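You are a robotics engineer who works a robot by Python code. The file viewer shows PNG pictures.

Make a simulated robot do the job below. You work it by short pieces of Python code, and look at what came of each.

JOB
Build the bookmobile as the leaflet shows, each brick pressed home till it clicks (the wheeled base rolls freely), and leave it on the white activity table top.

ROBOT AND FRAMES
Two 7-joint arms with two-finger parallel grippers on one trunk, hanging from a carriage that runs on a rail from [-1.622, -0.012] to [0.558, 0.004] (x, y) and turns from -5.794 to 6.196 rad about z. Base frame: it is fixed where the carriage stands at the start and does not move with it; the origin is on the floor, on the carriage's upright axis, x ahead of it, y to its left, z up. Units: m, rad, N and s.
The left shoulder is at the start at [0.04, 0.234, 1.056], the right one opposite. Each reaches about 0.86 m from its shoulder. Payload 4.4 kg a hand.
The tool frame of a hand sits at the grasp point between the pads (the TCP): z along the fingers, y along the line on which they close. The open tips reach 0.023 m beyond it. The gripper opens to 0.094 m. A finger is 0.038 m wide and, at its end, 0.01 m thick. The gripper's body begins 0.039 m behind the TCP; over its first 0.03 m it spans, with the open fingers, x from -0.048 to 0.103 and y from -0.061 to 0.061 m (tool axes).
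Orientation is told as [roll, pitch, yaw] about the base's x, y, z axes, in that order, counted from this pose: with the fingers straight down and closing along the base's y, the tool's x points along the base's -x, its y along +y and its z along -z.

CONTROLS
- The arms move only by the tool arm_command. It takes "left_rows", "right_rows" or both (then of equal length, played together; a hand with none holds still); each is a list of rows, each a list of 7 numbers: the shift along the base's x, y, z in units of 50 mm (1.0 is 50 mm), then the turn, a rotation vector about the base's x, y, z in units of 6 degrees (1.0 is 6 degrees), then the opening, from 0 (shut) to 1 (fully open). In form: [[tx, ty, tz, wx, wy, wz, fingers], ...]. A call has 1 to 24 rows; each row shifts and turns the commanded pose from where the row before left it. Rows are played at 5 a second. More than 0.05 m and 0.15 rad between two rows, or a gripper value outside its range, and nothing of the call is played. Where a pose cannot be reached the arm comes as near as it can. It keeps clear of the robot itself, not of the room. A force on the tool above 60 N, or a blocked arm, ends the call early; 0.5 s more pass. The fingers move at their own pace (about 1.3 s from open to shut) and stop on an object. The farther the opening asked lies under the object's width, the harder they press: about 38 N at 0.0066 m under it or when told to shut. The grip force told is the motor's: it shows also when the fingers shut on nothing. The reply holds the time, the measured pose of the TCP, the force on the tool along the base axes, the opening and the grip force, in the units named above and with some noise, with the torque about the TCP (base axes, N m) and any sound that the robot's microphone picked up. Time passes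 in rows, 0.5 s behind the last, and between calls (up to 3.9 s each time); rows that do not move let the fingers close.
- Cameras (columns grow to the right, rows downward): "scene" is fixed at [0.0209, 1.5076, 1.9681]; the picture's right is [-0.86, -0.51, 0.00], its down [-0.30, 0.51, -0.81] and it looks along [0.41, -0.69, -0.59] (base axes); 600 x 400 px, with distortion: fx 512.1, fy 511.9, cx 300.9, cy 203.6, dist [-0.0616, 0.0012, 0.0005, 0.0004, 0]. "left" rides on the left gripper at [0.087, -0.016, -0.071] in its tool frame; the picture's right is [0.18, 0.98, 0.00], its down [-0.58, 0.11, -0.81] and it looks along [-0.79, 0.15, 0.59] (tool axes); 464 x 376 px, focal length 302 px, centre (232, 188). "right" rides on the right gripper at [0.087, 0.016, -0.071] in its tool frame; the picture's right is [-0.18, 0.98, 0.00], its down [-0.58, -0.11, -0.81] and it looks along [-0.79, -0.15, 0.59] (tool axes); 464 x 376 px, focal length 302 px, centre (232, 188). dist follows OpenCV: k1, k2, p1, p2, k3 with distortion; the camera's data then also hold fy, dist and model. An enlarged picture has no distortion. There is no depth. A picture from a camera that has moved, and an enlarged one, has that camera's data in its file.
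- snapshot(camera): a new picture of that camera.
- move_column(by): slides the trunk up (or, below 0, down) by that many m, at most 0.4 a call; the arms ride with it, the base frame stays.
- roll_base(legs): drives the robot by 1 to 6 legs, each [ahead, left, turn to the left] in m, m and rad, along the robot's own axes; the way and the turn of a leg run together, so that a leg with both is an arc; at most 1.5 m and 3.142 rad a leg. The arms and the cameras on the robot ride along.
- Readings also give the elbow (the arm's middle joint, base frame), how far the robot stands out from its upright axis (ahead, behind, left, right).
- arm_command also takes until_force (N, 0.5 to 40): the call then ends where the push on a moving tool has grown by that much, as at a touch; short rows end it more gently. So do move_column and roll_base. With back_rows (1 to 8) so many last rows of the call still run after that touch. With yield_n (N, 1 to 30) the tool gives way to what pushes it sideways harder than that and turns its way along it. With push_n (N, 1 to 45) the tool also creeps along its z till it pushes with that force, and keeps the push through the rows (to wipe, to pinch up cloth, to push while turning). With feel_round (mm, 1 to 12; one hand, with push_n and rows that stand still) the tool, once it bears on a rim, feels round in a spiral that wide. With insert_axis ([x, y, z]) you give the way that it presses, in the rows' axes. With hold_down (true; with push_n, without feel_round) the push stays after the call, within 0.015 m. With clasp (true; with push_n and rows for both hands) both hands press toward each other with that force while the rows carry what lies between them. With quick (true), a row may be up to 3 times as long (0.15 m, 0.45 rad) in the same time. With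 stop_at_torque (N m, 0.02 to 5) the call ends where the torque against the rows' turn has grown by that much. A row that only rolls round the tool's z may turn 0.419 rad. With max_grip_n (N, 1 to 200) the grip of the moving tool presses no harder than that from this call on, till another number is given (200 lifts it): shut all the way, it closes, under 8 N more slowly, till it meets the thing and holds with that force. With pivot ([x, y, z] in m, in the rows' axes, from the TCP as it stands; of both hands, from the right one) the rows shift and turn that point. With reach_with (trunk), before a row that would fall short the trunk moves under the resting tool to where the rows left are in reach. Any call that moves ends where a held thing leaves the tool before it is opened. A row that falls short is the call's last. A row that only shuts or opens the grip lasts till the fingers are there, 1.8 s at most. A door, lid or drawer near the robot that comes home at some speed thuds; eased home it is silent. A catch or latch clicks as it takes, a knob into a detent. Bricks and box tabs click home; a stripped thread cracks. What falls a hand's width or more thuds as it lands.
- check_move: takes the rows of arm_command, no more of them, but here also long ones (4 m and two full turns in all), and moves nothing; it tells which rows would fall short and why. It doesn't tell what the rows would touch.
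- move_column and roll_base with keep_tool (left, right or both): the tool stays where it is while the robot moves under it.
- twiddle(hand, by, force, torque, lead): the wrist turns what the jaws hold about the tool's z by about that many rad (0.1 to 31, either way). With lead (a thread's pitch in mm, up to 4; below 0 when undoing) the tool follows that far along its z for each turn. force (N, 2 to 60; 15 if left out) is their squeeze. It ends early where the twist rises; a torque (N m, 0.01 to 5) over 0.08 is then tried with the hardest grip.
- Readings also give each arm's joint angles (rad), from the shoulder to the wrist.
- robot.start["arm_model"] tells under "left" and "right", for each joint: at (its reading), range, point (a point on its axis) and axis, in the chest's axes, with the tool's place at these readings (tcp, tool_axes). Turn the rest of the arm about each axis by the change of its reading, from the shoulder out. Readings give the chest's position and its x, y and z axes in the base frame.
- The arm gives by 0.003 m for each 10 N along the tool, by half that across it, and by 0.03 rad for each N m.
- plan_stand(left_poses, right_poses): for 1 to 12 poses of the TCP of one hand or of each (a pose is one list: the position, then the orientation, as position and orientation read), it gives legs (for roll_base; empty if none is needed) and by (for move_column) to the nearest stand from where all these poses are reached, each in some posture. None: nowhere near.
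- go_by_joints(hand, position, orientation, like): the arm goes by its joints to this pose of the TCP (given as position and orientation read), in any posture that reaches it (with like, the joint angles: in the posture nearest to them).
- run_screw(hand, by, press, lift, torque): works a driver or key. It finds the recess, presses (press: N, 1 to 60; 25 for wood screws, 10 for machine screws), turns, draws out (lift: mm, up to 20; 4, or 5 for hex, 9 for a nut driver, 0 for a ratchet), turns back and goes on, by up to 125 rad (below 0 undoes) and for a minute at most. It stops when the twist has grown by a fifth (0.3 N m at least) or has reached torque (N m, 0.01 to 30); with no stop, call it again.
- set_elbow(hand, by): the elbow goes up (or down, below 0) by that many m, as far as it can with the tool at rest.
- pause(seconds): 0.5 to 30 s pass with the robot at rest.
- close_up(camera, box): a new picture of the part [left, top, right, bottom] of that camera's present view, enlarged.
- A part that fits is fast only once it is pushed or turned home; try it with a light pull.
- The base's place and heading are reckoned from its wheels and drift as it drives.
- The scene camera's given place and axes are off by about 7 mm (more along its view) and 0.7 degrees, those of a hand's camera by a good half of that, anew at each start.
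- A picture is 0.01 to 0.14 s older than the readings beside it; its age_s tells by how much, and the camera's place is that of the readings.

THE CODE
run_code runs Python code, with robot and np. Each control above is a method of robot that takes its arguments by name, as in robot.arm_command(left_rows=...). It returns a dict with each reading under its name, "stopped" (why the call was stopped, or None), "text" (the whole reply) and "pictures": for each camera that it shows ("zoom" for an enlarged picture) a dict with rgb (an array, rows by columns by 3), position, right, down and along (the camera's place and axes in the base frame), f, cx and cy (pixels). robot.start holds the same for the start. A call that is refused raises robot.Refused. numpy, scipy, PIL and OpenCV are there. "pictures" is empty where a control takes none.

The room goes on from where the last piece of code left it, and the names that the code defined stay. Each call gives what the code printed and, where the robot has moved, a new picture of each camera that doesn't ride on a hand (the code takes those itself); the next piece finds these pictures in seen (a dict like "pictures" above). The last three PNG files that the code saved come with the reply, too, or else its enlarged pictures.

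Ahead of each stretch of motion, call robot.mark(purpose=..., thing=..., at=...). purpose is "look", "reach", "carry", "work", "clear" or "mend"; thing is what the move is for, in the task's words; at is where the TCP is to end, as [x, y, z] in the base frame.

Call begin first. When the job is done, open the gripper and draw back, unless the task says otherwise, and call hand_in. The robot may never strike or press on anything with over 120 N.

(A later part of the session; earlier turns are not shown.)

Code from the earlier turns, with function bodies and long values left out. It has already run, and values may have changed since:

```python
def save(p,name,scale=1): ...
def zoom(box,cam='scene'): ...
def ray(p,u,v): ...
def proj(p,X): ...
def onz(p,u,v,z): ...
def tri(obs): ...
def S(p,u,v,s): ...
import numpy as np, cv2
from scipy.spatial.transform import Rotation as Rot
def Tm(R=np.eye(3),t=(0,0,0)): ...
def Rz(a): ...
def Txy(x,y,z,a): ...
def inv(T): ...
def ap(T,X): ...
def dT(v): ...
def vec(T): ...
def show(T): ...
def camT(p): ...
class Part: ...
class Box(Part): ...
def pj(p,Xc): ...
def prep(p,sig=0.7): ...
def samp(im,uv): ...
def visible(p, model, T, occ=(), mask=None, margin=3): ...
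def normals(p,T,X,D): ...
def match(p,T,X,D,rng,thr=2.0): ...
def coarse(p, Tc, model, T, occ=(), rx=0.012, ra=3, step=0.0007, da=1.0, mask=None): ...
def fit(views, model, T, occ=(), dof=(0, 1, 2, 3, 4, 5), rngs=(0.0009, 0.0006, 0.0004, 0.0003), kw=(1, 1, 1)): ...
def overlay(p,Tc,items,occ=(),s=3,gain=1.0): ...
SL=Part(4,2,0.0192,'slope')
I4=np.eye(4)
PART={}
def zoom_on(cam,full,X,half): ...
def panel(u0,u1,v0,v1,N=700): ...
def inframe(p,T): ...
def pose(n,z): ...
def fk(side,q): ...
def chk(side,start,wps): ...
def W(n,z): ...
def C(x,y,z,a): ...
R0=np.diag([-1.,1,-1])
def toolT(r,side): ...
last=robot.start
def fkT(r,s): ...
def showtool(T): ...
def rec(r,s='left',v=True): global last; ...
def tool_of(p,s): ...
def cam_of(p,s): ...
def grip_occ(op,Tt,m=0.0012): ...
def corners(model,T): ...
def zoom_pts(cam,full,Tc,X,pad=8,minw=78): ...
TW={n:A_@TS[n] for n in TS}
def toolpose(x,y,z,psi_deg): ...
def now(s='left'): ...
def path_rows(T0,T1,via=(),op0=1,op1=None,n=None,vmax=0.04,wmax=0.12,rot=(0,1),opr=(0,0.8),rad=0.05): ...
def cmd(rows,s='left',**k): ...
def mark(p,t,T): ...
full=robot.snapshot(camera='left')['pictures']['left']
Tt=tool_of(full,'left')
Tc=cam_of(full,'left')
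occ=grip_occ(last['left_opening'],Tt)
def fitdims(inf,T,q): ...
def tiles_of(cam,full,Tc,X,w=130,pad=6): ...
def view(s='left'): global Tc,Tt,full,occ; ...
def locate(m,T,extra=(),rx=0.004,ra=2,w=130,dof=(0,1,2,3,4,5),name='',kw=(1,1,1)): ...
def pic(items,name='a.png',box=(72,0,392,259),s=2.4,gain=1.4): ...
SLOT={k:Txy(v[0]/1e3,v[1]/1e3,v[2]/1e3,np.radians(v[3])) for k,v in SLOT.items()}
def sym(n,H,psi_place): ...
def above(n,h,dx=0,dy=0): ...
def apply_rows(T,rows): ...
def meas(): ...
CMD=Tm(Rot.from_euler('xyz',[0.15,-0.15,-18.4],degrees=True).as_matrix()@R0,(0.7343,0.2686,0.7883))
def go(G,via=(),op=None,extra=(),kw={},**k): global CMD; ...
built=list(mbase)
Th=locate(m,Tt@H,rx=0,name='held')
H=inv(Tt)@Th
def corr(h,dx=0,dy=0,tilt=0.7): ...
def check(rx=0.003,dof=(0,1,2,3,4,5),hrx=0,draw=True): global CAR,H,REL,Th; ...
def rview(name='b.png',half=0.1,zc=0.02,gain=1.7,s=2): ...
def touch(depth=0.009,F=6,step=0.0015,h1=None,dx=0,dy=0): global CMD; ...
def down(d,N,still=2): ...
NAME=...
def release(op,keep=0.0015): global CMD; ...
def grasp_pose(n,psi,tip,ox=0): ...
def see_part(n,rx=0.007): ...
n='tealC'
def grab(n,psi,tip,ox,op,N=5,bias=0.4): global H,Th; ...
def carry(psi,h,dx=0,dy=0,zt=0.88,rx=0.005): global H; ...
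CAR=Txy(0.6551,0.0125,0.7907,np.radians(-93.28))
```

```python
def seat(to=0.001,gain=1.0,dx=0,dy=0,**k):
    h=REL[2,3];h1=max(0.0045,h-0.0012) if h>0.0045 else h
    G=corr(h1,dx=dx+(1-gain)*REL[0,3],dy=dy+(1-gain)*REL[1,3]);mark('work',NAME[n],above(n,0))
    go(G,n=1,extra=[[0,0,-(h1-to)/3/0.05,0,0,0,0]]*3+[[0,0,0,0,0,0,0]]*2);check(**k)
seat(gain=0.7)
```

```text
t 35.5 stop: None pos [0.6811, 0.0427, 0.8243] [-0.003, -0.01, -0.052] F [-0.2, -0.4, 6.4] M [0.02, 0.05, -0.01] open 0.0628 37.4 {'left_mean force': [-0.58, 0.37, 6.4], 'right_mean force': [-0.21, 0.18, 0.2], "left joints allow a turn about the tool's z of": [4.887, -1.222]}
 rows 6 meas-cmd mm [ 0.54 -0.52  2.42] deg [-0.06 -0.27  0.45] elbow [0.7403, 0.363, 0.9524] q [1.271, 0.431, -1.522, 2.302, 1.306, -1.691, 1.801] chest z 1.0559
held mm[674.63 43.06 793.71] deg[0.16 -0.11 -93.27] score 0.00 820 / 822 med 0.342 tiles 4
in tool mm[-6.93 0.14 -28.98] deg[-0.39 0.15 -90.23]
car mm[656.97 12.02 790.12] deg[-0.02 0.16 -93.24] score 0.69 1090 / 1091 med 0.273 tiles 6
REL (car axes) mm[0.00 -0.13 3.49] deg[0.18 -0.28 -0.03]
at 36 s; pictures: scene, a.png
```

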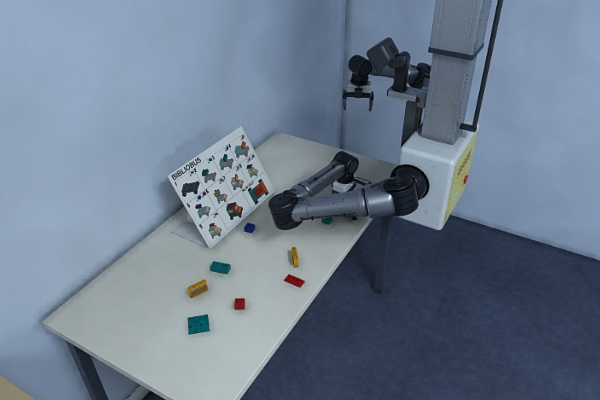

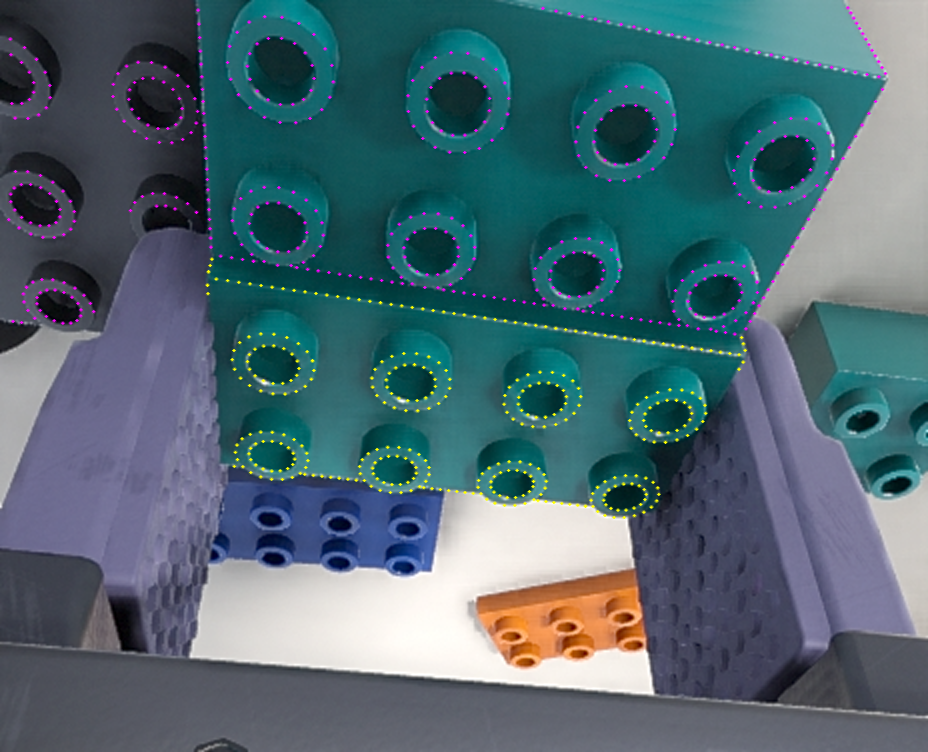

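```python
r=down(0.0105,5);check();rview(s=1.5);
```

```text
t 37.0 stop: None pos [0.6812, 0.042, 0.8205] [0.0, -0.006, -0.053] F [-5.7, 0.8, 24.7] M [0.24, 0.24, 0.09] open 0.0628 37.7 {'left_mean force': [-5.31, 0.43, 25.43], 'right_mean force': [-0.26, -0.16, 0.11], "left joints allow a turn about the tool's z of": [4.887, -1.222], 'heard': 'click'}
 rows 7 meas-cmd mm [ 1.01 -1.07  9.61] deg [ 0.1  -0.05  0.37] elbow [0.7405, 0.3627, 0.9516] q [1.265, 0.431, -1.527, 2.299, 1.299, -1.689, 1.796] chest z 1.0564
held mm[675.36 42.77 790.90] deg[-0.12 0.06 -93.33] score 0.00 810 / 814 med 0.279 tiles 4
in tool mm[-6.92 0.16 -28.99] deg[-0.43 0.19 -90.18]
car mm[657.66 11.72 790.64] deg[-0.09 0.22 -93.31] score 0.64 990 / 992 med 0.277 tiles 6
REL (car axes) mm[-0.01 -0.12 0.16] deg[-0.03 -0.16 -0.01]
at 37 s; pictures: scene, a.png, b.png
```

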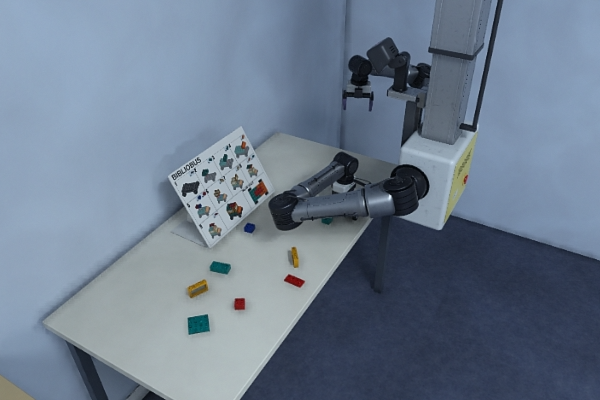

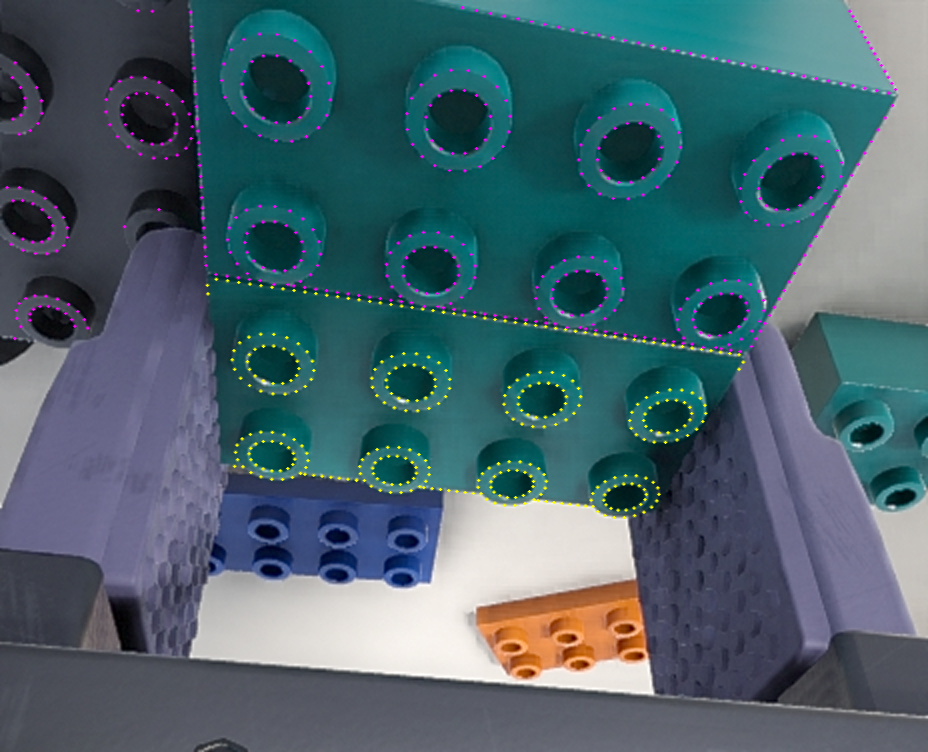

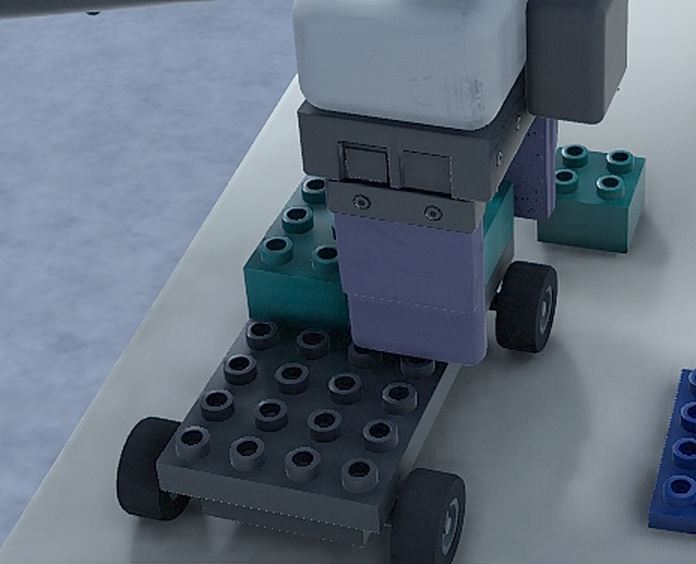

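```python
def fetch(name,psi,tip,ox,op,hover=0.032,zt=0.875,up=0.06):
    global n
    n=name;G=grasp_pose(n,psi,hover,ox);mark('reach',NAME[n],grasp_pose(n,psi,tip,ox))
    v=[CMD[:3,3]+[0,0,up],np.r_[G[:2,3],max(zt,G[2,3]+0.04)]];L=up+np.linalg.norm(v[1]-v[0])+v[1][2]-G[2,3];a=0.035/L
    go(G,v,op=op,rot=(a,0.95),opr=(a,0.75),vmax=0.045)
    see_part(n)
for k in('tealB','winC','tplate','red'): TW[k]=Tm(t=(0.002,0.0015,0))@TW[k]
release(0.79)
fetch('tealB',-75,0.007,0.0055,0.86)
```

```text
t 38.3 stop: None pos [0.6825, 0.044, 0.8196] [0.0, -0.006, -0.053] F [0.7, 0.8, 1.0] M [-0.03, -0.01, 0.04] open 0.0746 0.0 {"left joints allow a turn about the tool's z of": [4.887, -1.222]}
t 42.5 stop: None pos [0.9036, 0.5362, 0.8123] [-0.002, 0.0, -1.307] F [0.4, 0.2, 0.2] M [0.02, -0.02, 0.02] open 0.0807 0.1 {"left joints allow a turn about the tool's z of": [1.745, -4.014]}
 rows 19 meas-cmd mm [ 1.03 -1.83 -0.59] deg [-0.    0.08  0.43] elbow [0.579, 0.5644, 1.0115] q [1.292, 1.152, -1.398, 1.337, 1.482, -1.464, -1.122] chest z 1.0565
tealB mm[900.13 541.12 758.86] deg[-0.03 0.34 -165.76] score 0.67 1299 / 1299 med 0.366 tiles 4
shift [-0.7 -2.3  0.9]
at 43 s; pictures: scene, a.png
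```

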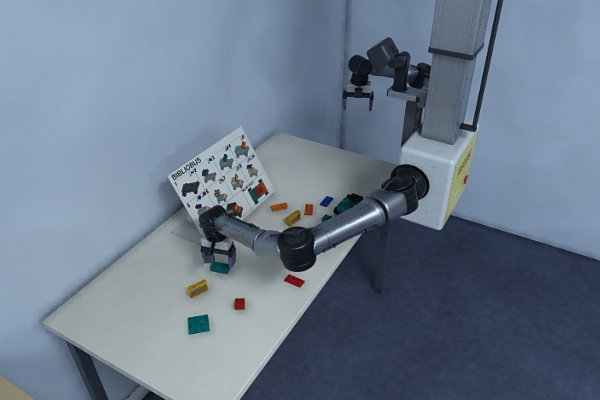

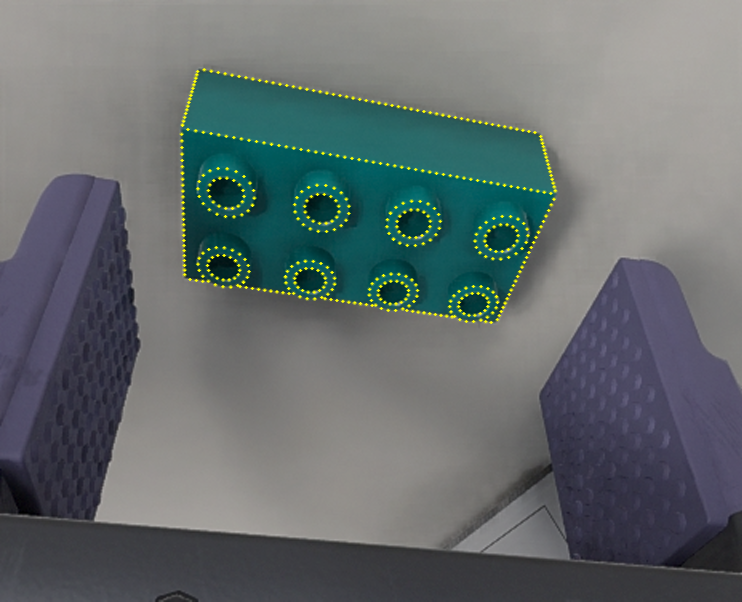

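```python
grab(n,-75,0.007,0.0055,0.79)
assert abs(last['left_opening']-0.0628)<0.002
carry(-93,0.028,dx=0.002)
```

```text
t 44.9 stop: None pos [0.9022, 0.5357, 0.7888] [-0.003, 0.001, -1.316] F [0.1, -0.2, -0.2] M [-0.02, 0.03, -0.02] open 0.0622 38.1 {'left_mean force': [-0.05, -0.02, -0.08], 'right_mean force': [0.13, -0.07, 0.01], "left joints allow a turn about the tool's z of": [1.745, -4.014]}
 rows 7 meas-cmd mm [ 1.19 -0.51 -0.02] deg [0.01 0.14 0.3 ] elbow [0.5848, 0.5626, 1.0031] q [1.25, 1.141, -1.403, 1.319, 1.475, -1.421, -1.134] chest z 1.0565
held mm[901.68 542.10 759.10] deg[-0.01 0.43 -165.46] score 0.63 945 / 951 med 0.446 tiles 4
in tool mm[-5.92 0.28 -30.01] deg[0.03 0.53 -89.95]
mm[656.34 -12.40 848.56] deg[-0.62 0.25 -93.36]
t 49.6 stop: None pos [0.657, -0.0125, 0.8487] [-0.006, 0.001, -1.622] F [0.0, -0.2, -0.3] M [0.07, 0.0, 0.0] open 0.0622 38.5 {"left joints allow a turn about the tool's z of": [3.316, -2.618]}
 rows 21 meas-cmd mm [0.8  0.14 0.35] deg [-0.21 -0.24  0.43] elbow [0.7659, 0.2923, 0.9755] q [1.353, 0.244, -1.525, 2.255, 1.407, -1.695, 0.38] chest z 1.0545
held mm[657.62 -5.92 819.23] deg[0.18 -0.07 -2.91] score 0.00 942 / 946 med 0.421 tiles 4
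in tool mm[-6.08 0.23 -29.89] deg[0.13 -0.45 90.01]
car mm[656.28 14.57 790.77] deg[0.17 0.08 -93.23] score 0.58 726 / 731 med 0.282 tiles 6
REL (car axes) mm[4.35 2.57 28.49] deg[-0.10 0.09 0.32]
at 50 s; pictures: scene, a.png
```

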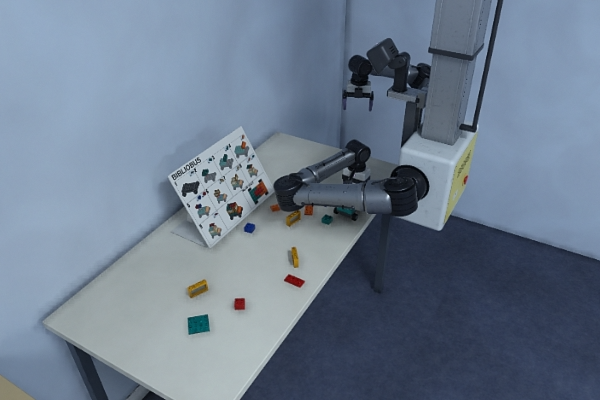

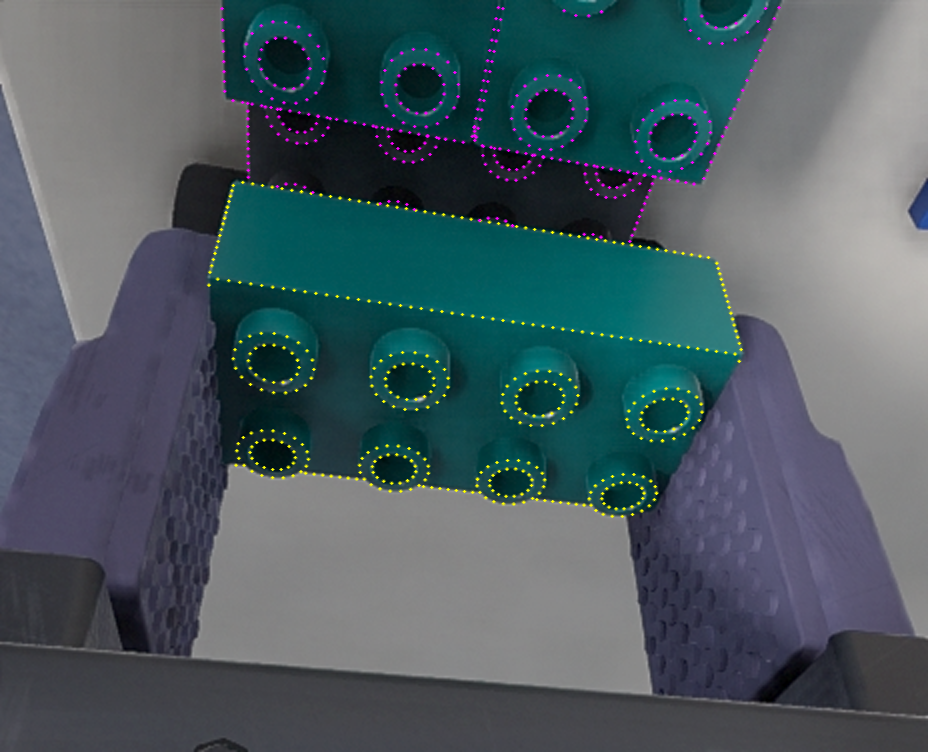

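```python
def blank(): save(np.zeros((8,8,3),np.uint8),'a.png')
go(corr(0.0058,dx=0.0015,dy=0.0003),n=5);check(draw=False);blank()
```

```text
t 51.1 stop: None pos [0.655, -0.0097, 0.8234] [-0.009, 0.001, -1.63] F [0.2, -0.9, -0.2] M [0.01, -0.01, 0.04] open 0.0622 37.9 {"left joints allow a turn about the tool's z of": [3.316, -2.618]}
 rows 5 meas-cmd mm [ 0.13 -0.29 -1.82] deg [-0.18 -0.05  0.31] elbow [0.763, 0.2993, 0.9608] q [1.314, 0.257, -1.573, 2.255, 1.342, -1.672, 0.363] chest z 1.0545
held mm[654.06 -3.41 795.05] deg[-0.15 0.02 -3.30] score 0.00 832 / 837 med 0.392 tiles 4
in tool mm[-6.22 0.21 -29.68] deg[-0.12 -0.44 90.04]
car mm[655.27 14.23 790.67] deg[0.17 0.02 -93.14] score 0.66 727 / 727 med 0.287 tiles 6
REL (car axes) mm[1.67 -0.23 4.39] deg[-0.18 -0.17 -0.16]
at 51 s; pictures: scene, a.png
```

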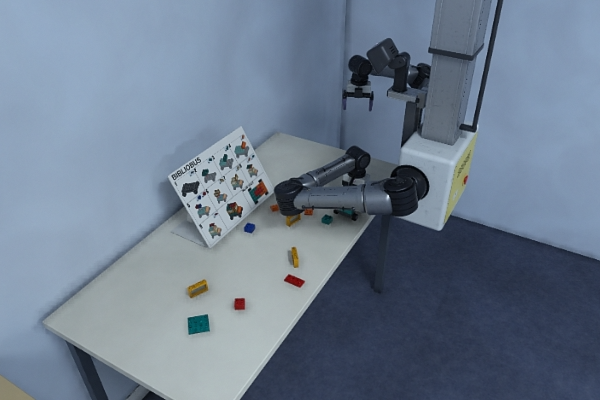

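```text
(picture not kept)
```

```python
def seat(to=0.001,gain=1.0,dx=0,dy=0,h1=None,**k):
    h=REL[2,3]
    if h1 is None: h1=max(0.0049,h-0.0012)
    G=corr(h1,dx=dx+(1-gain)*REL[0,3],dy=dy+(1-gain)*REL[1,3]);mark('work',NAME[n],above(n,0))
    go(G,n=1,extra=[[0,0,-(h1-to)*f/0.05,0,0,0,0] for f in(0.2,0.4,0.4)]+[[0,0,0,0,0,0,0]]*2);check(**k)
seat(draw=False);blank()
```

```text
t 52.4 stop: None pos [0.6537, -0.0078, 0.8236] [-0.008, 0.0, -1.628] F [-0.9, 0.4, 4.7] M [0.07, -0.02, 0.03] open 0.0622 37.8 {'left_mean force': [-0.76, 0.17, 5.51], 'right_mean force': [-0.41, 0.36, 0.08], "left joints allow a turn about the tool's z of": [3.316, -2.618]}
 rows 6 meas-cmd mm [-0.51 -0.04  1.51] deg [-0.24  0.08  0.13] elbow [0.7592, 0.302, 0.9616] q [1.312, 0.26, -1.574, 2.257, 1.339, -1.67, 0.363] chest z 1.0546
held mm[654.56 -1.50 794.77] deg[-0.07 0.17 -3.58] score 0.00 824 / 825 med 0.478 tiles 4
in tool mm[-6.26 0.16 -29.62] deg[-0.20 -0.33 89.90]
car mm[655.60 14.44 791.29] deg[0.08 0.18 -93.48] score 0.63 799 / 800 med 0.287 tiles 6
REL (car axes) mm[-0.04 -0.07 3.53] deg[-0.26 -0.26 -0.10]
at 52 s; pictures: scene, a.png
```

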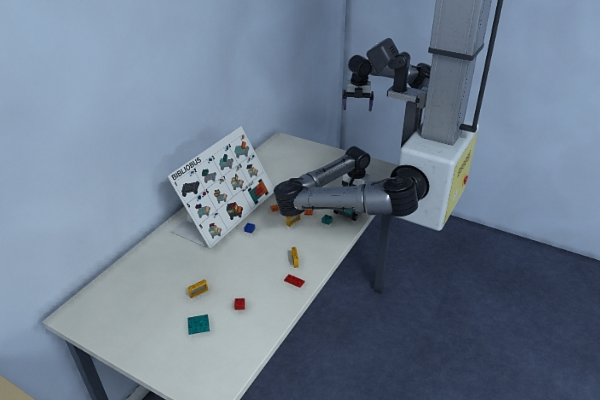

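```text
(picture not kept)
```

```python
r=down(0.011,5);check();rview(s=1.5);
```

```text
t 53.9 stop: None pos [0.6556, -0.0097, 0.8213] [-0.002, 0.001, -1.631] F [-2.7, 0.9, 24.1] M [0.16, 0.0, 0.11] open 0.0622 38.1 {'left_mean force': [-2.24, -0.14, 24.09], 'right_mean force': [0.38, -0.31, 0.07], "left joints allow a turn about the tool's z of": [3.316, -2.793], 'heard': 'click'}
 rows 7 meas-cmd mm [ 0.2  -1.5   9.27] deg [-0.28 -0.25  0.09] elbow [0.7608, 0.2999, 0.9574] q [1.307, 0.257, -1.581, 2.253, 1.326, -1.67, 0.365] chest z 1.0546
held mm[654.24 -2.70 790.51] deg[-0.18 -0.21 -3.47] score 0.00 813 / 816 med 0.307 tiles 4
in tool mm[-6.14 0.19 -29.69] deg[-0.21 -0.40 89.93]
car mm[655.22 13.34 790.51] deg[0.19 0.04 -93.39] score 0.62 815 / 816 med 0.301 tiles 6
REL (car axes) mm[0.07 -0.03 0.01] deg[0.03 -0.21 -0.08]
at 54 s; pictures: scene, a.png, b.png
```

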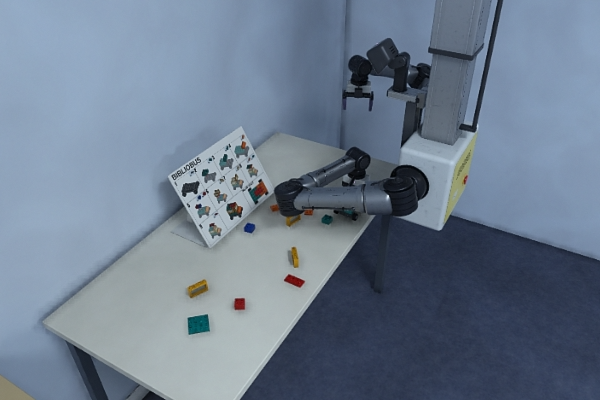

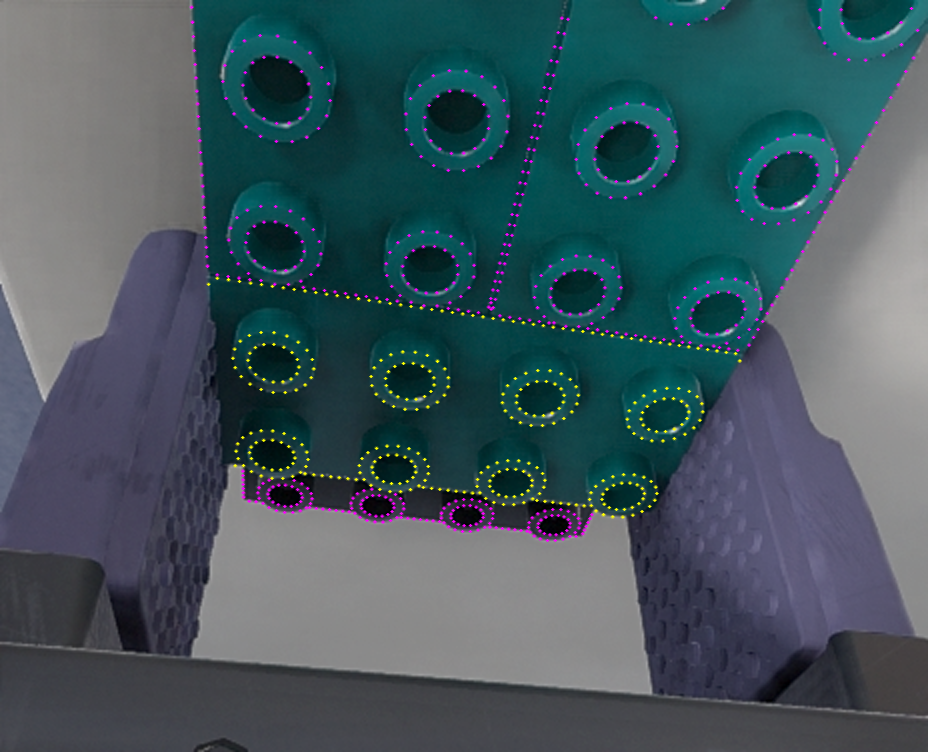

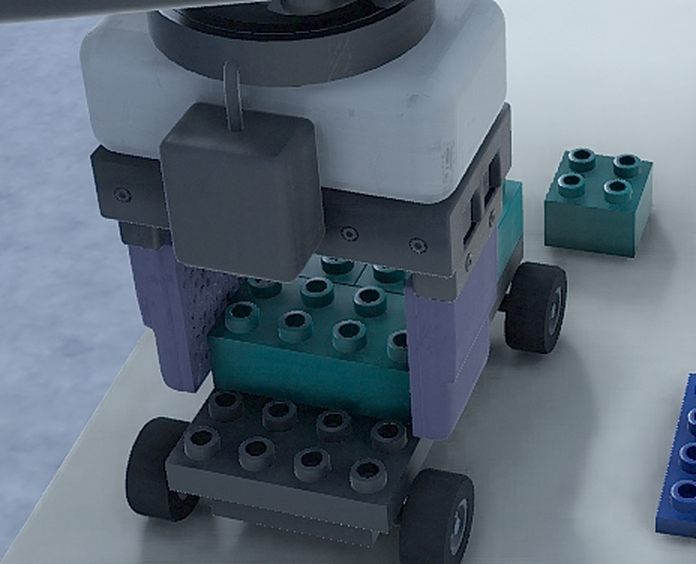

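```python
release(0.79)
fetch('slope',-38,0.0035,0.005,0.86)
```

```text
t 55.1 stop: None pos [0.6555, -0.0094, 0.819] [-0.002, 0.001, -1.631] F [0.6, -0.7, 0.1] M [-0.01, 0.0, 0.01] open 0.0743 0.1 {"left joints allow a turn about the tool's z of": [3.316, -2.618]}
t 58.2 stop: None pos [0.9206, 0.1374, 0.8117] [0.006, -0.002, -0.664] F [-0.3, 1.2, -0.2] M [0.03, -0.02, 0.0] open 0.0804 0.1 {"left joints allow a turn about the tool's z of": [3.316, -2.618]}
 rows 13 meas-cmd mm [ 2.12 -2.56 -1.28] deg [ 0.2  -0.26  0.38] elbow [0.7308, 0.4056, 0.9806] q [1.335, 0.553, -1.454, 1.609, 1.365, -1.571, 0.386] chest z 1.0543
slope mm[914.08 143.68 758.78] deg[0.09 0.26 -129.11] score 0.55 990 / 1191 med 0.453 tiles 4
shift [0.1 0.2 0.8]
at 58 s; pictures: scene, a.png
```

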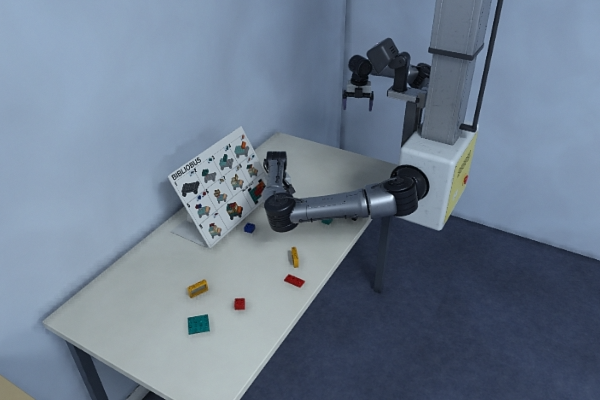

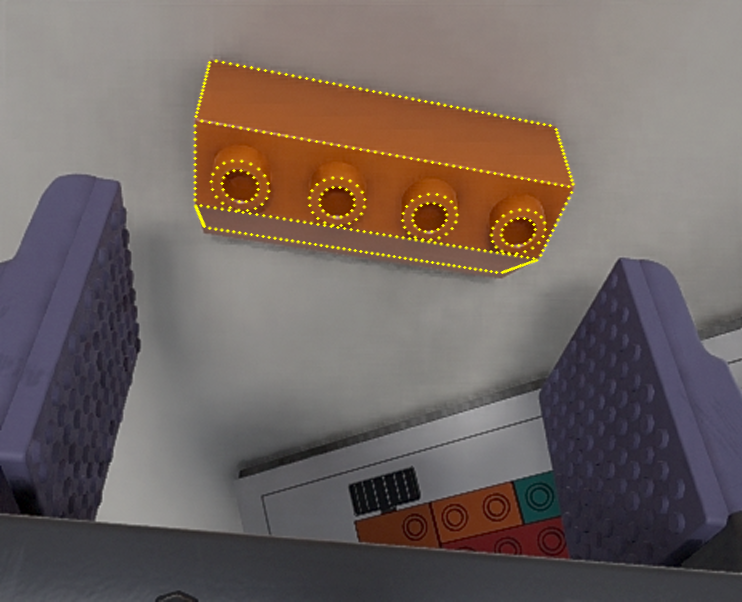

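```python
V=tiles_of('left',full,Tc,corners([(SL,I4)],TW['slope']));best=[]
for lip in(0.0032,0.0036,0.004,0.0044,0.0048,0.0052,0.0056):
    SL.lip=lip;SL.build();T,inf=fit(V,[(SL,I4)],TW['slope'],occ,rngs=(0.0004,0.00025));best.append((inf['med']*(inf['of']/inf['n'])**3,lip,T));print(lip,inf['n'],inf['med'],show(T))
_,SL.lip,TW['slope']=min(best,key=lambda b:b[0]);SL.build()
grab(n,-38,0.004,0.005,0.79,bias=0.5)
assert abs(last['left_opening']-0.0625)<0.002
carry(-93,0.028,dx=0.002)
```

```text
0.0032 969 0.413 mm[914.11 143.68 758.73] deg[0.06 0.26 -129.10]
0.0036 973 0.418 mm[914.11 143.67 758.74] deg[0.07 0.26 -129.10]
0.004 976 0.426 mm[914.10 143.67 758.75] deg[0.08 0.25 -129.11]
0.0044 977 0.434 mm[914.10 143.67 758.75] deg[0.09 0.25 -129.11]
0.0048 986 0.441 mm[914.10 143.67 758.76] deg[0.10 0.24 -129.12]
0.0052 993 0.453 mm[914.09 143.67 758.77] deg[0.14 0.22 -129.13]
0.0056 1002 0.438 mm[914.08 143.66 758.81] deg[0.20 0.19 -129.16]
t 60.5 stop: None pos [0.9179, 0.1395, 0.7854] [0.001, -0.001, -0.679] F [0.4, 0.4, -0.6] M [0.01, 0.03, -0.01] open 0.0629 38.1 {'left_mean force': [0.22, 0.21, 0.21], 'right_mean force': [-0.26, 0.03, 0.1], "left joints allow a turn about the tool's z of": [3.316, -2.793]}
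 rows 7 meas-cmd mm [ 0.25 -1.04 -0.77] deg [ 0.07 -0.12  0.15] elbow [0.727, 0.4034, 0.9666] q [1.295, 0.553, -1.466, 1.595, 1.333, -1.536, 0.36] chest z 1.0543
held mm[913.51 144.79 758.52] deg[0.09 0.51 -129.12] score 0.49 767 / 867 med 0.411 tiles 4
in tool mm[-5.42 0.25 -27.38] deg[0.06 0.30 -90.01]
mm[651.64 -42.04 845.85] deg[-0.12 0.10 -93.38]
t 63.7 stop: None pos [0.654, -0.0423, 0.8447] [-0.002, 0.003, -1.631] F [-0.5, 0.6, -0.6] M [0.01, 0.0, 0.0] open 0.0629 37.8 {"left joints allow a turn about the tool's z of": [3.316, -2.618]}
 rows 13 meas-cmd mm [ 2.22 -0.09 -1.14] deg [ 0.04 -0.03 -0.01] elbow [0.7707, 0.2648, 0.9741] q [1.342, 0.157, -1.545, 2.194, 1.382, -1.695, 0.398] chest z 1.0563
held mm[654.21 -36.25 817.48] deg[-0.25 0.14 176.54] score 0.00 786 / 863 med 0.441 tiles 4
in tool mm[-5.67 0.17 -27.25] deg[-0.14 0.19 -90.11]
car mm[657.69 13.39 790.87] deg[0.17 -0.05 -93.36] score 0.61 815 / 817 med 0.295 tiles 6
REL (car axes) mm[1.78 -0.48 26.57] deg[-0.03 0.30 -0.10]
at 64 s; pictures: scene, a.png
```

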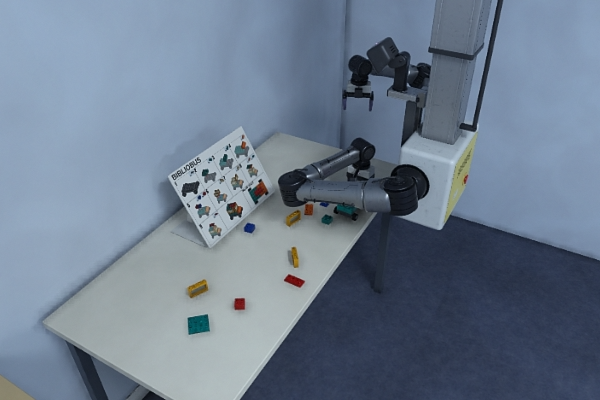

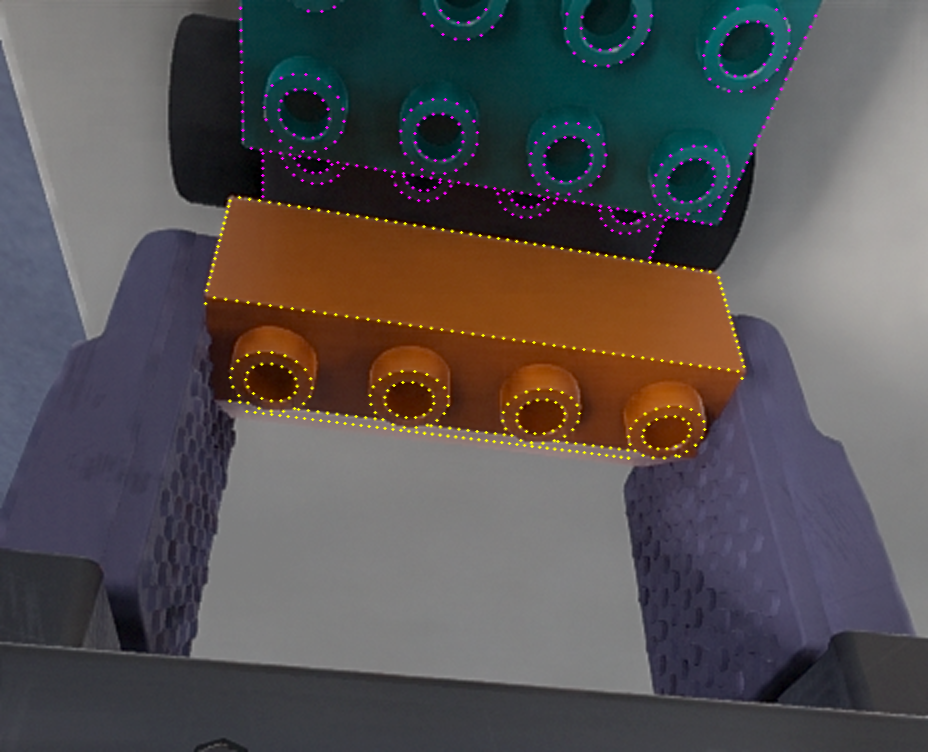

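```python
go(corr(0.0060,dx=0.0014,dy=0.0004),n=5);check(draw=False);blank()
```

```text
t 65.1 stop: None pos [0.6552, -0.0429, 0.8235] [0.003, -0.006, -1.621] F [0.2, -0.4, 0.9] M [-0.01, -0.03, 0.01] open 0.0629 37.7 {"left joints allow a turn about the tool's z of": [3.316, -2.618]}
 rows 5 meas-cmd mm [ 1.73 -0.8  -1.33] deg [-0.18 -0.29  0.34] elbow [0.7647, 0.2627, 0.9633] q [1.311, 0.166, -1.581, 2.185, 1.325, -1.67, 0.393] chest z 1.0563
held mm[654.26 -36.53 797.07] deg[0.01 0.79 177.26] score 0.00 686 / 767 med 0.564 tiles 4
in tool mm[-5.56 0.38 -27.37] deg[-0.19 0.56 -89.74]
car mm[656.70 13.02 791.03] deg[0.10 0.08 -93.56] score 0.70 651 / 651 med 0.299 tiles 6
REL (car axes) mm[1.60 0.65 6.10] deg[0.69 -0.08 0.81]
at 65 s; pictures: scene, a.png
```

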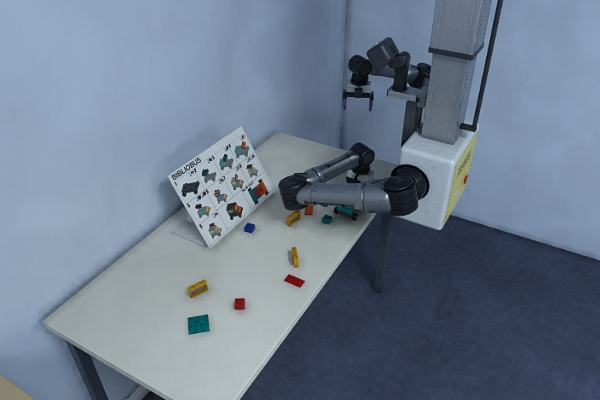

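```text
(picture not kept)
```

```python
k=SL.X[:,1]<-0.001;SL.X,SL.D,SL.K=SL.X[k],SL.D[k],SL.K[k]
check(draw=False)
assert np.abs(REL[:2,3]).max()<0.0025
seat(draw=False);blank()
```

```text
held mm[654.11 -36.02 796.99] deg[-1.09 0.46 176.89] score 0.00 547 / 547 med 0.574 tiles 4
in tool mm[-6.07 0.20 -27.44] deg[-1.28 0.24 -90.10]
car mm[656.69 13.05 791.07] deg[0.09 0.12 -93.55] score 0.72 652 / 652 med 0.311 tiles 6
REL (car axes) mm[1.12 0.47 6.03] deg[0.38 0.97 0.45]
t 66.4 stop: None pos [0.6539, -0.0409, 0.8212] [-0.001, -0.014, -1.633] F [-1.9, 0.6, 8.7] M [0.16, -0.17, 0.03] open 0.0629 38.2 {'left_mean force': [-1.46, -0.2, 8.37], 'right_mean force': [-0.24, 0.0, 0.4], "left joints allow a turn about the tool's z of": [3.316, -2.618]}
 rows 6 meas-cmd mm [ 1.17 -0.7   1.32] deg [-0.01 -0.32  0.19] elbow [0.7661, 0.2649, 0.9577] q [1.306, 0.171, -1.583, 2.187, 1.319, -1.662, 0.38] chest z 1.0564
held mm[653.72 -35.50 794.66] deg[0.26 0.47 176.75] score 0.00 534 / 534 med 0.535 tiles 4
in tool mm[-5.73 0.35 -27.41] deg[-0.49 0.49 -89.73]
car mm[656.45 13.25 790.64] deg[0.01 0.05 -93.47] score 0.69 949 / 949 med 0.321 tiles 8
REL (car axes) mm[0.83 0.23 4.06] deg[0.46 -0.31 0.22]
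at 67 s; pictures: scene, a.png
```

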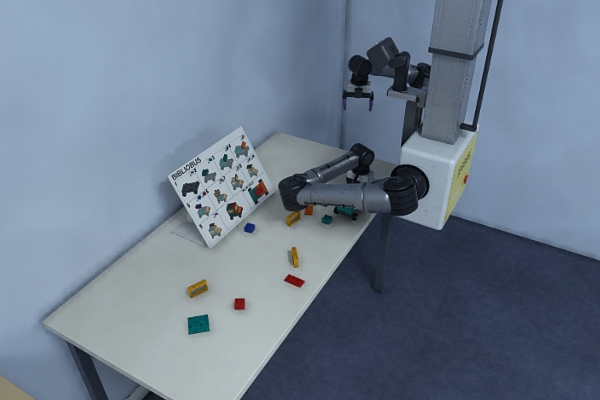

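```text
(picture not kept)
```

```python
m=[(SL,I4)];oc=list(occ)+[(q,CAR@t) for q,t in built]
V=tiles_of('left',full,Tc,corners(m,Th),w=80)
for kw in[(1,1,1),(0,1,1),(0,0,1)]:
    T0=Tt@Tm(R0)@Tm(Rot.from_euler('xyz',[-0.1,0.25,-90.0],degrees=True).as_matrix(),(-0.0057,0.0002,-0.0273))
    T,inf=fit(V,m,T0,oc,dof=(0,1,2,4,5),kw=kw,rngs=(0.0005,0.0003,0.0002));print(kw,inf['med'],show(inv(CAR)@T),show(Tm(R0)@inv(Tt)@T))
T,inf=fit(V,m,T,oc,dof=(0,1,2),rngs=(0.0004,));fitdims(inf,T,SL)
pic([(m,Th),(built,CAR)],box=(130,40,350,218),s=2.6);rview(half=0.07,zc=0.0);
```

```text
(1, 1, 1) 0.429 mm[48.68 -0.03 4.38] deg[0.70 0.02 -90.26] mm[-5.87 0.09 -27.09] deg[-0.10 0.04 -90.20]
(0, 1, 1) 0.268 mm[48.74 0.00 4.33] deg[0.70 0.08 -90.25] mm[-5.81 0.12 -27.14] deg[-0.10 0.10 -90.20]
(0, 0, 1) 0.206 mm[48.77 0.02 4.28] deg[0.70 0.11 -90.21] mm[-5.78 0.14 -27.19] deg[-0.10 0.13 -90.16]
d ro,ri,sh,gap [ 0.026   0.0039  0.2683 -0.0178] 0.2751630347094354 mm[653.49 -35.31 794.61] deg[0.42 0.06 176.25]
at 67 s; pictures: a.png, b.png
```

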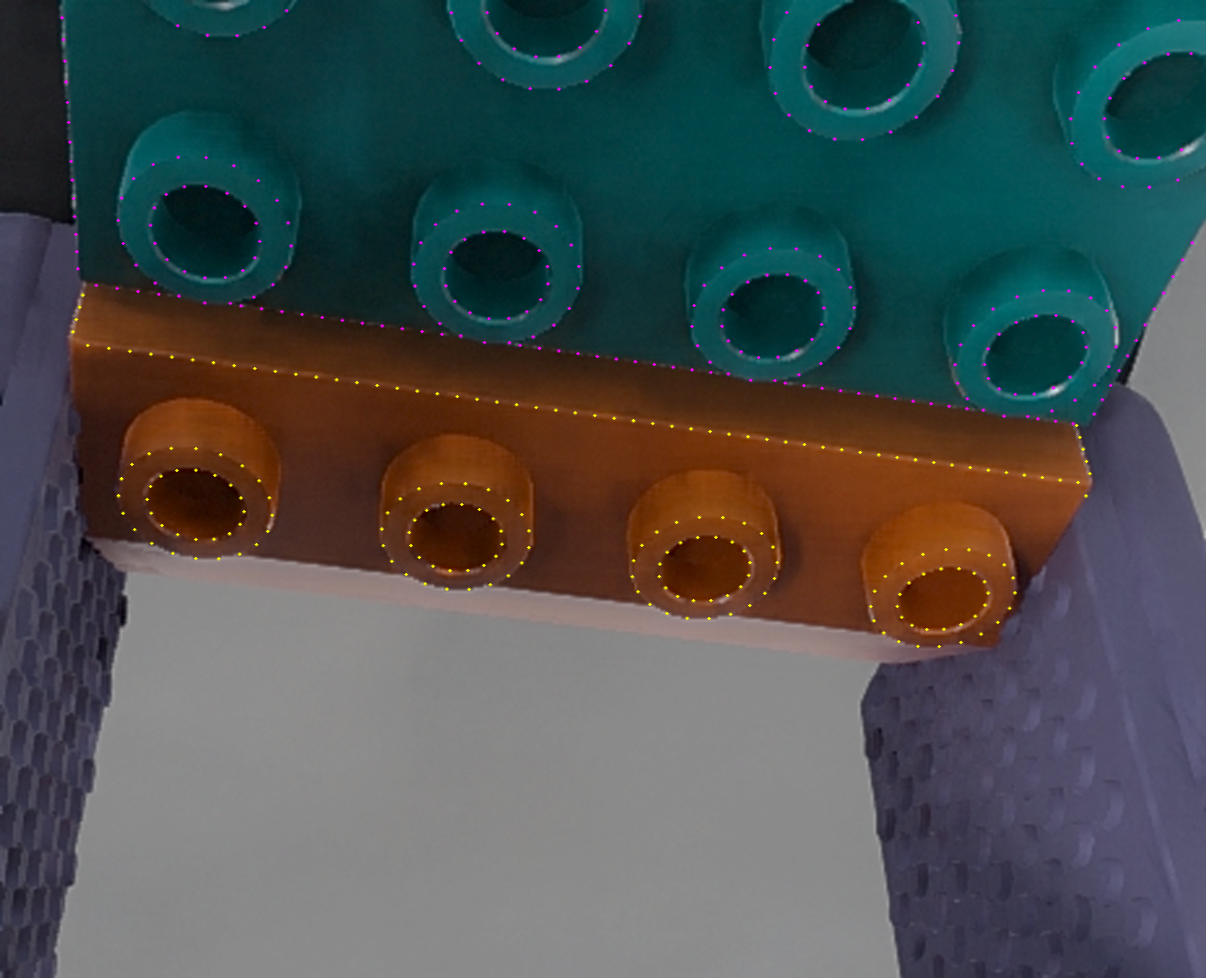

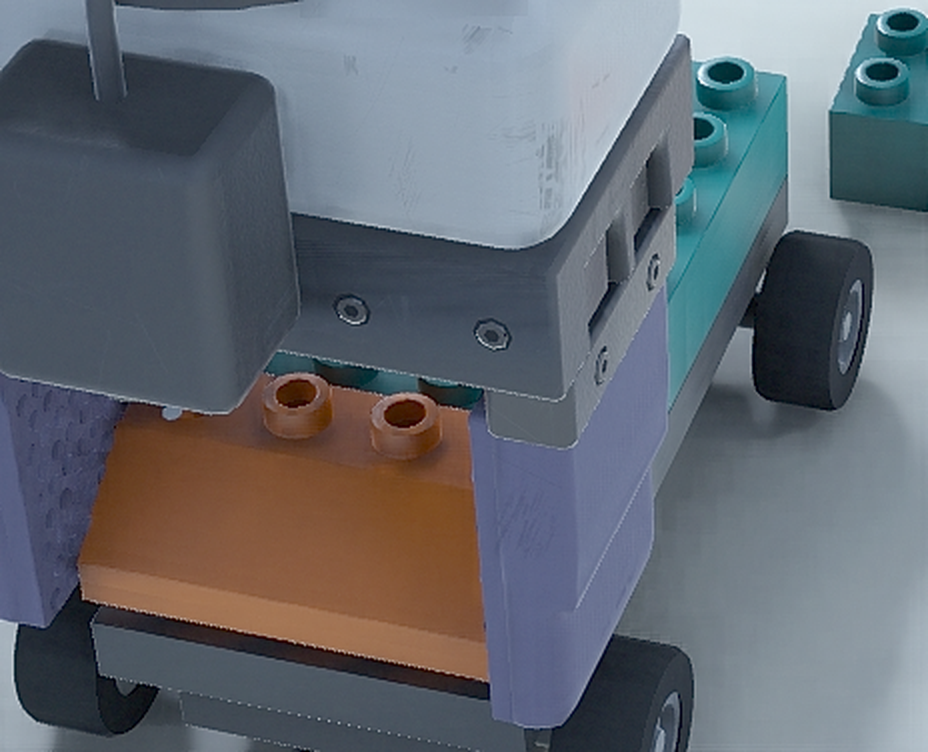

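```python
def check(rx=0.003,dof=(0,1,2,3,4,5),hrx=0,draw=True,hdof=(0,1,2,3,4,5)):
    global Th,H,CAR,REL
    m=[(PART[n],I4)];view();oc=[(q,CAR@t) for q,t in built]
    Th=locate(m,Tt@H,oc,rx=hrx,name='held',dof=hdof) if hdof else Tt@H
    H=inv(Tt)@Th;print('in tool',show(Tm(R0)@H))
    CAR=locate(built,CAR,[(PART[n],Th)],rx=rx,ra=1,name='car',dof=dof);rel()
    if draw: pic([(m,Th),(built,CAR)],s=2)
    else: blank()
def rel():
    global REL
    REL=inv(CAR)@Th@inv(Tm(SLOT[n][:3,:3]));REL[:3,3]-=SLOT[n][:3,3];print('REL (car axes)',show(REL))
Th,inf=fit(V,m,T0,oc,dof=(0,1,2,4,5),kw=(0,1,1),rngs=(0.0005,0.0003,0.0002));H=inv(Tt)@Th;rel()
def reseat(up,dn,dx=0,dy=0,tilt=0.5,**k):
    global CMD
    z=lambda d:[0,0,d/0.05,0,0,0,0]
    rows=[z(up)]+path_rows(CMD,corr(REL[2,3],dx,dy,tilt),(),0,0,n=1)+[z(-dn*f) for f in(0.2,0.4,0.4)]+[z(0)]*2
    cmd(rows);CMD=apply_rows(CMD,rows);check(**k)
reseat(0.0040,0.0040,dx=-0.0002,hdof=(0,1,2),draw=False)
```

```text
REL (car axes) mm[0.74 0.00 4.33] deg[0.08 -0.70 -0.25]
t 68.0 stop: None pos [0.6534, -0.0405, 0.822] [-0.007, -0.009, -1.631] F [-0.2, 0.3, 4.8] M [0.03, -0.01, -0.03] open 0.0629 37.9 {'left_mean force': [-1.06, 0.01, 5.78], 'right_mean force': [-0.41, 0.38, -0.09], "left joints allow a turn about the tool's z of": [3.316, -2.618]}
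held mm[653.81 -33.93 794.14] deg[0.36 -0.40 176.40] score 0.00 527 / 528 med 0.57 tiles 4
in tool mm[-6.03 0.12 -26.97] deg[-0.10 0.10 -90.08]
car mm[656.87 13.77 790.68] deg[-0.04 0.04 -93.80] score 0.68 989 / 989 med 0.343 tiles 8
REL (car axes) mm[-0.21 0.11 3.49] deg[-0.37 -0.39 0.20]
at 68 s; pictures: scene, a.png
```

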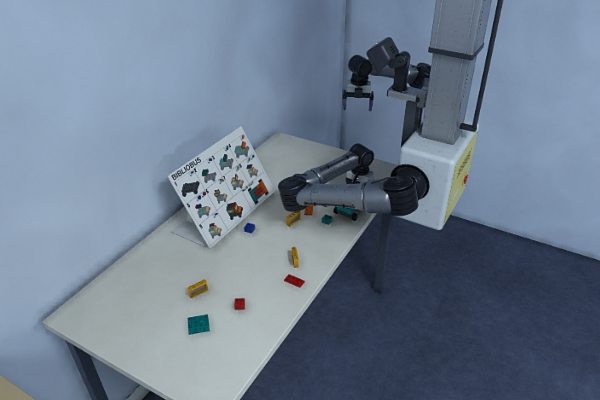

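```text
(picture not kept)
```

```python
r=down(0.0105,5);check(hdof=(0,1,2));rview(s=1.5);
```

```text
t 69.5 stop: None pos [0.6537, -0.0413, 0.8185] [-0.007, -0.007, -1.631] F [-4.8, -0.5, 22.1] M [0.18, 0.01, 0.04] open 0.0629 37.3 {'left_mean force': [-4.37, 0.44, 22.76], 'right_mean force': [0.11, 0.32, -0.22], "left joints allow a turn about the tool's z of": [3.316, -2.793]}
 rows 7 meas-cmd mm [ 0.68 -1.78  8.31] deg [ 0.05 -0.    0.01] elbow [0.7661, 0.2677, 0.9559] q [1.3, 0.171, -1.59, 2.18, 1.318, -1.66, 0.374] chest z 1.0564
held mm[652.73 -35.33 790.69] deg[0.28 -0.29 176.36] score 0.00 516 / 526 med 0.355 tiles 4
in tool mm[-5.91 0.10 -27.05] deg[-0.10 0.10 -90.15]
car mm[655.76 12.52 790.38] deg[0.04 0.08 -93.73] score 0.68 913 / 915 med 0.347 tiles 8
REL (car axes) mm[-0.06 0.09 0.37] deg[-0.33 -0.36 0.09]
at 70 s; pictures: scene, a.png, b.png
```

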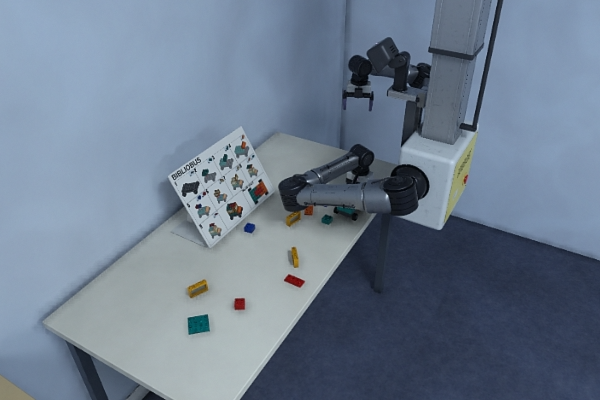

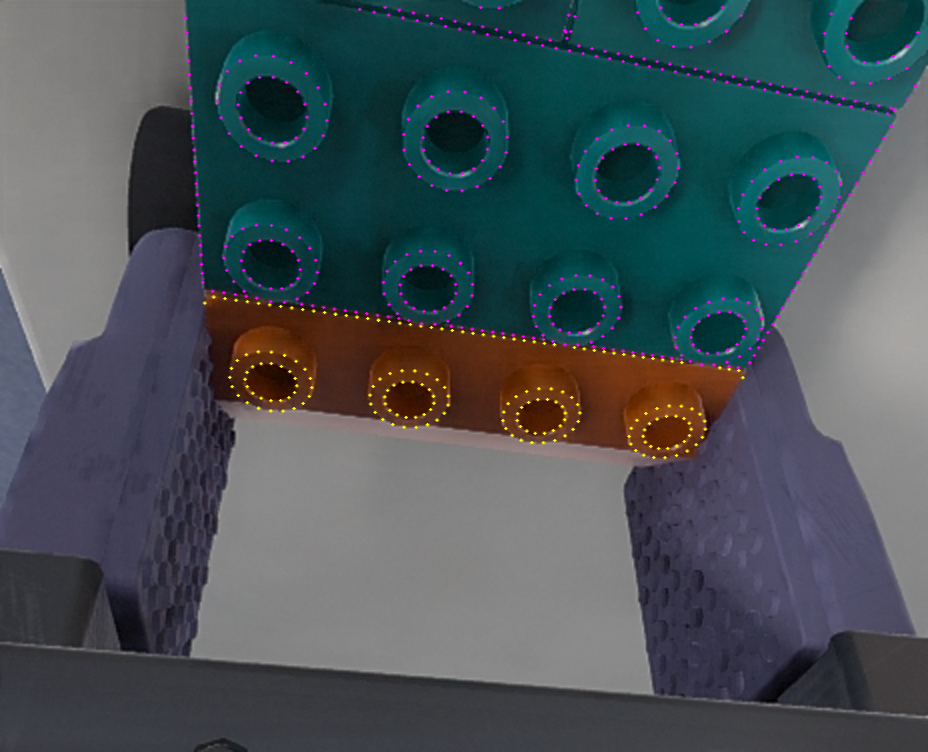

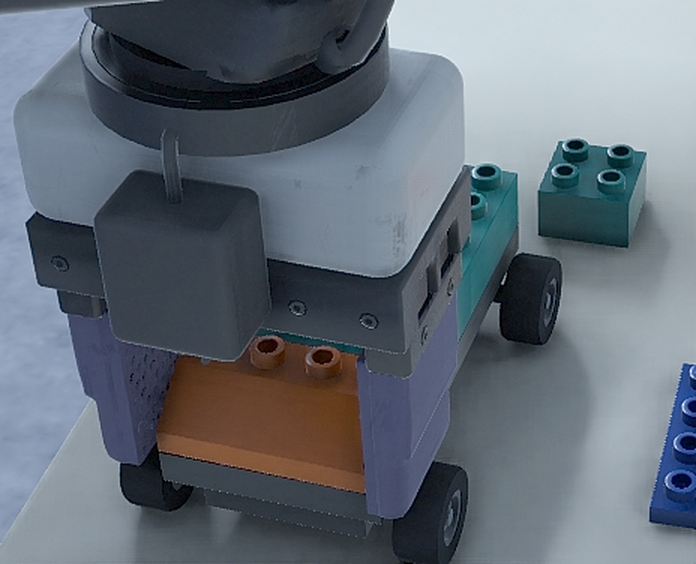

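```python
r=down(0.003,2);check(hdof=(0,1,2),draw=False)
```

```text
t 70.4 stop: None pos [0.6536, -0.0418, 0.8182] [0.001, -0.004, -1.632] F [-4.4, 0.6, 32.6] M [0.4, -0.21, -0.02] open 0.0629 38.1 {'left_mean force': [-4.23, 0.22, 31.78], 'right_mean force': [0.1, -0.14, -0.16], "left joints allow a turn about the tool's z of": [3.491, -2.793], 'heard': 'click'}
 rows 4 meas-cmd mm [ 0.56 -2.74 11.39] deg [ 0.19 -0.45 -0.04] elbow [0.7648, 0.2683, 0.9527] q [1.3, 0.168, -1.593, 2.182, 1.312, -1.665, 0.379] chest z 1.0565
held mm[652.79 -36.73 791.14] deg[0.11 0.13 176.36] score 0.00 521 / 524 med 0.337 tiles 4
in tool mm[-5.88 0.11 -27.07] deg[-0.10 0.10 -90.10]
car mm[655.85 11.15 791.14] deg[0.07 0.07 -93.78] score 0.66 914 / 916 med 0.351 tiles 8
REL (car axes) mm[-0.03 0.10 0.06] deg[0.06 -0.18 0.15]
at 70 s; pictures: scene, a.png
```

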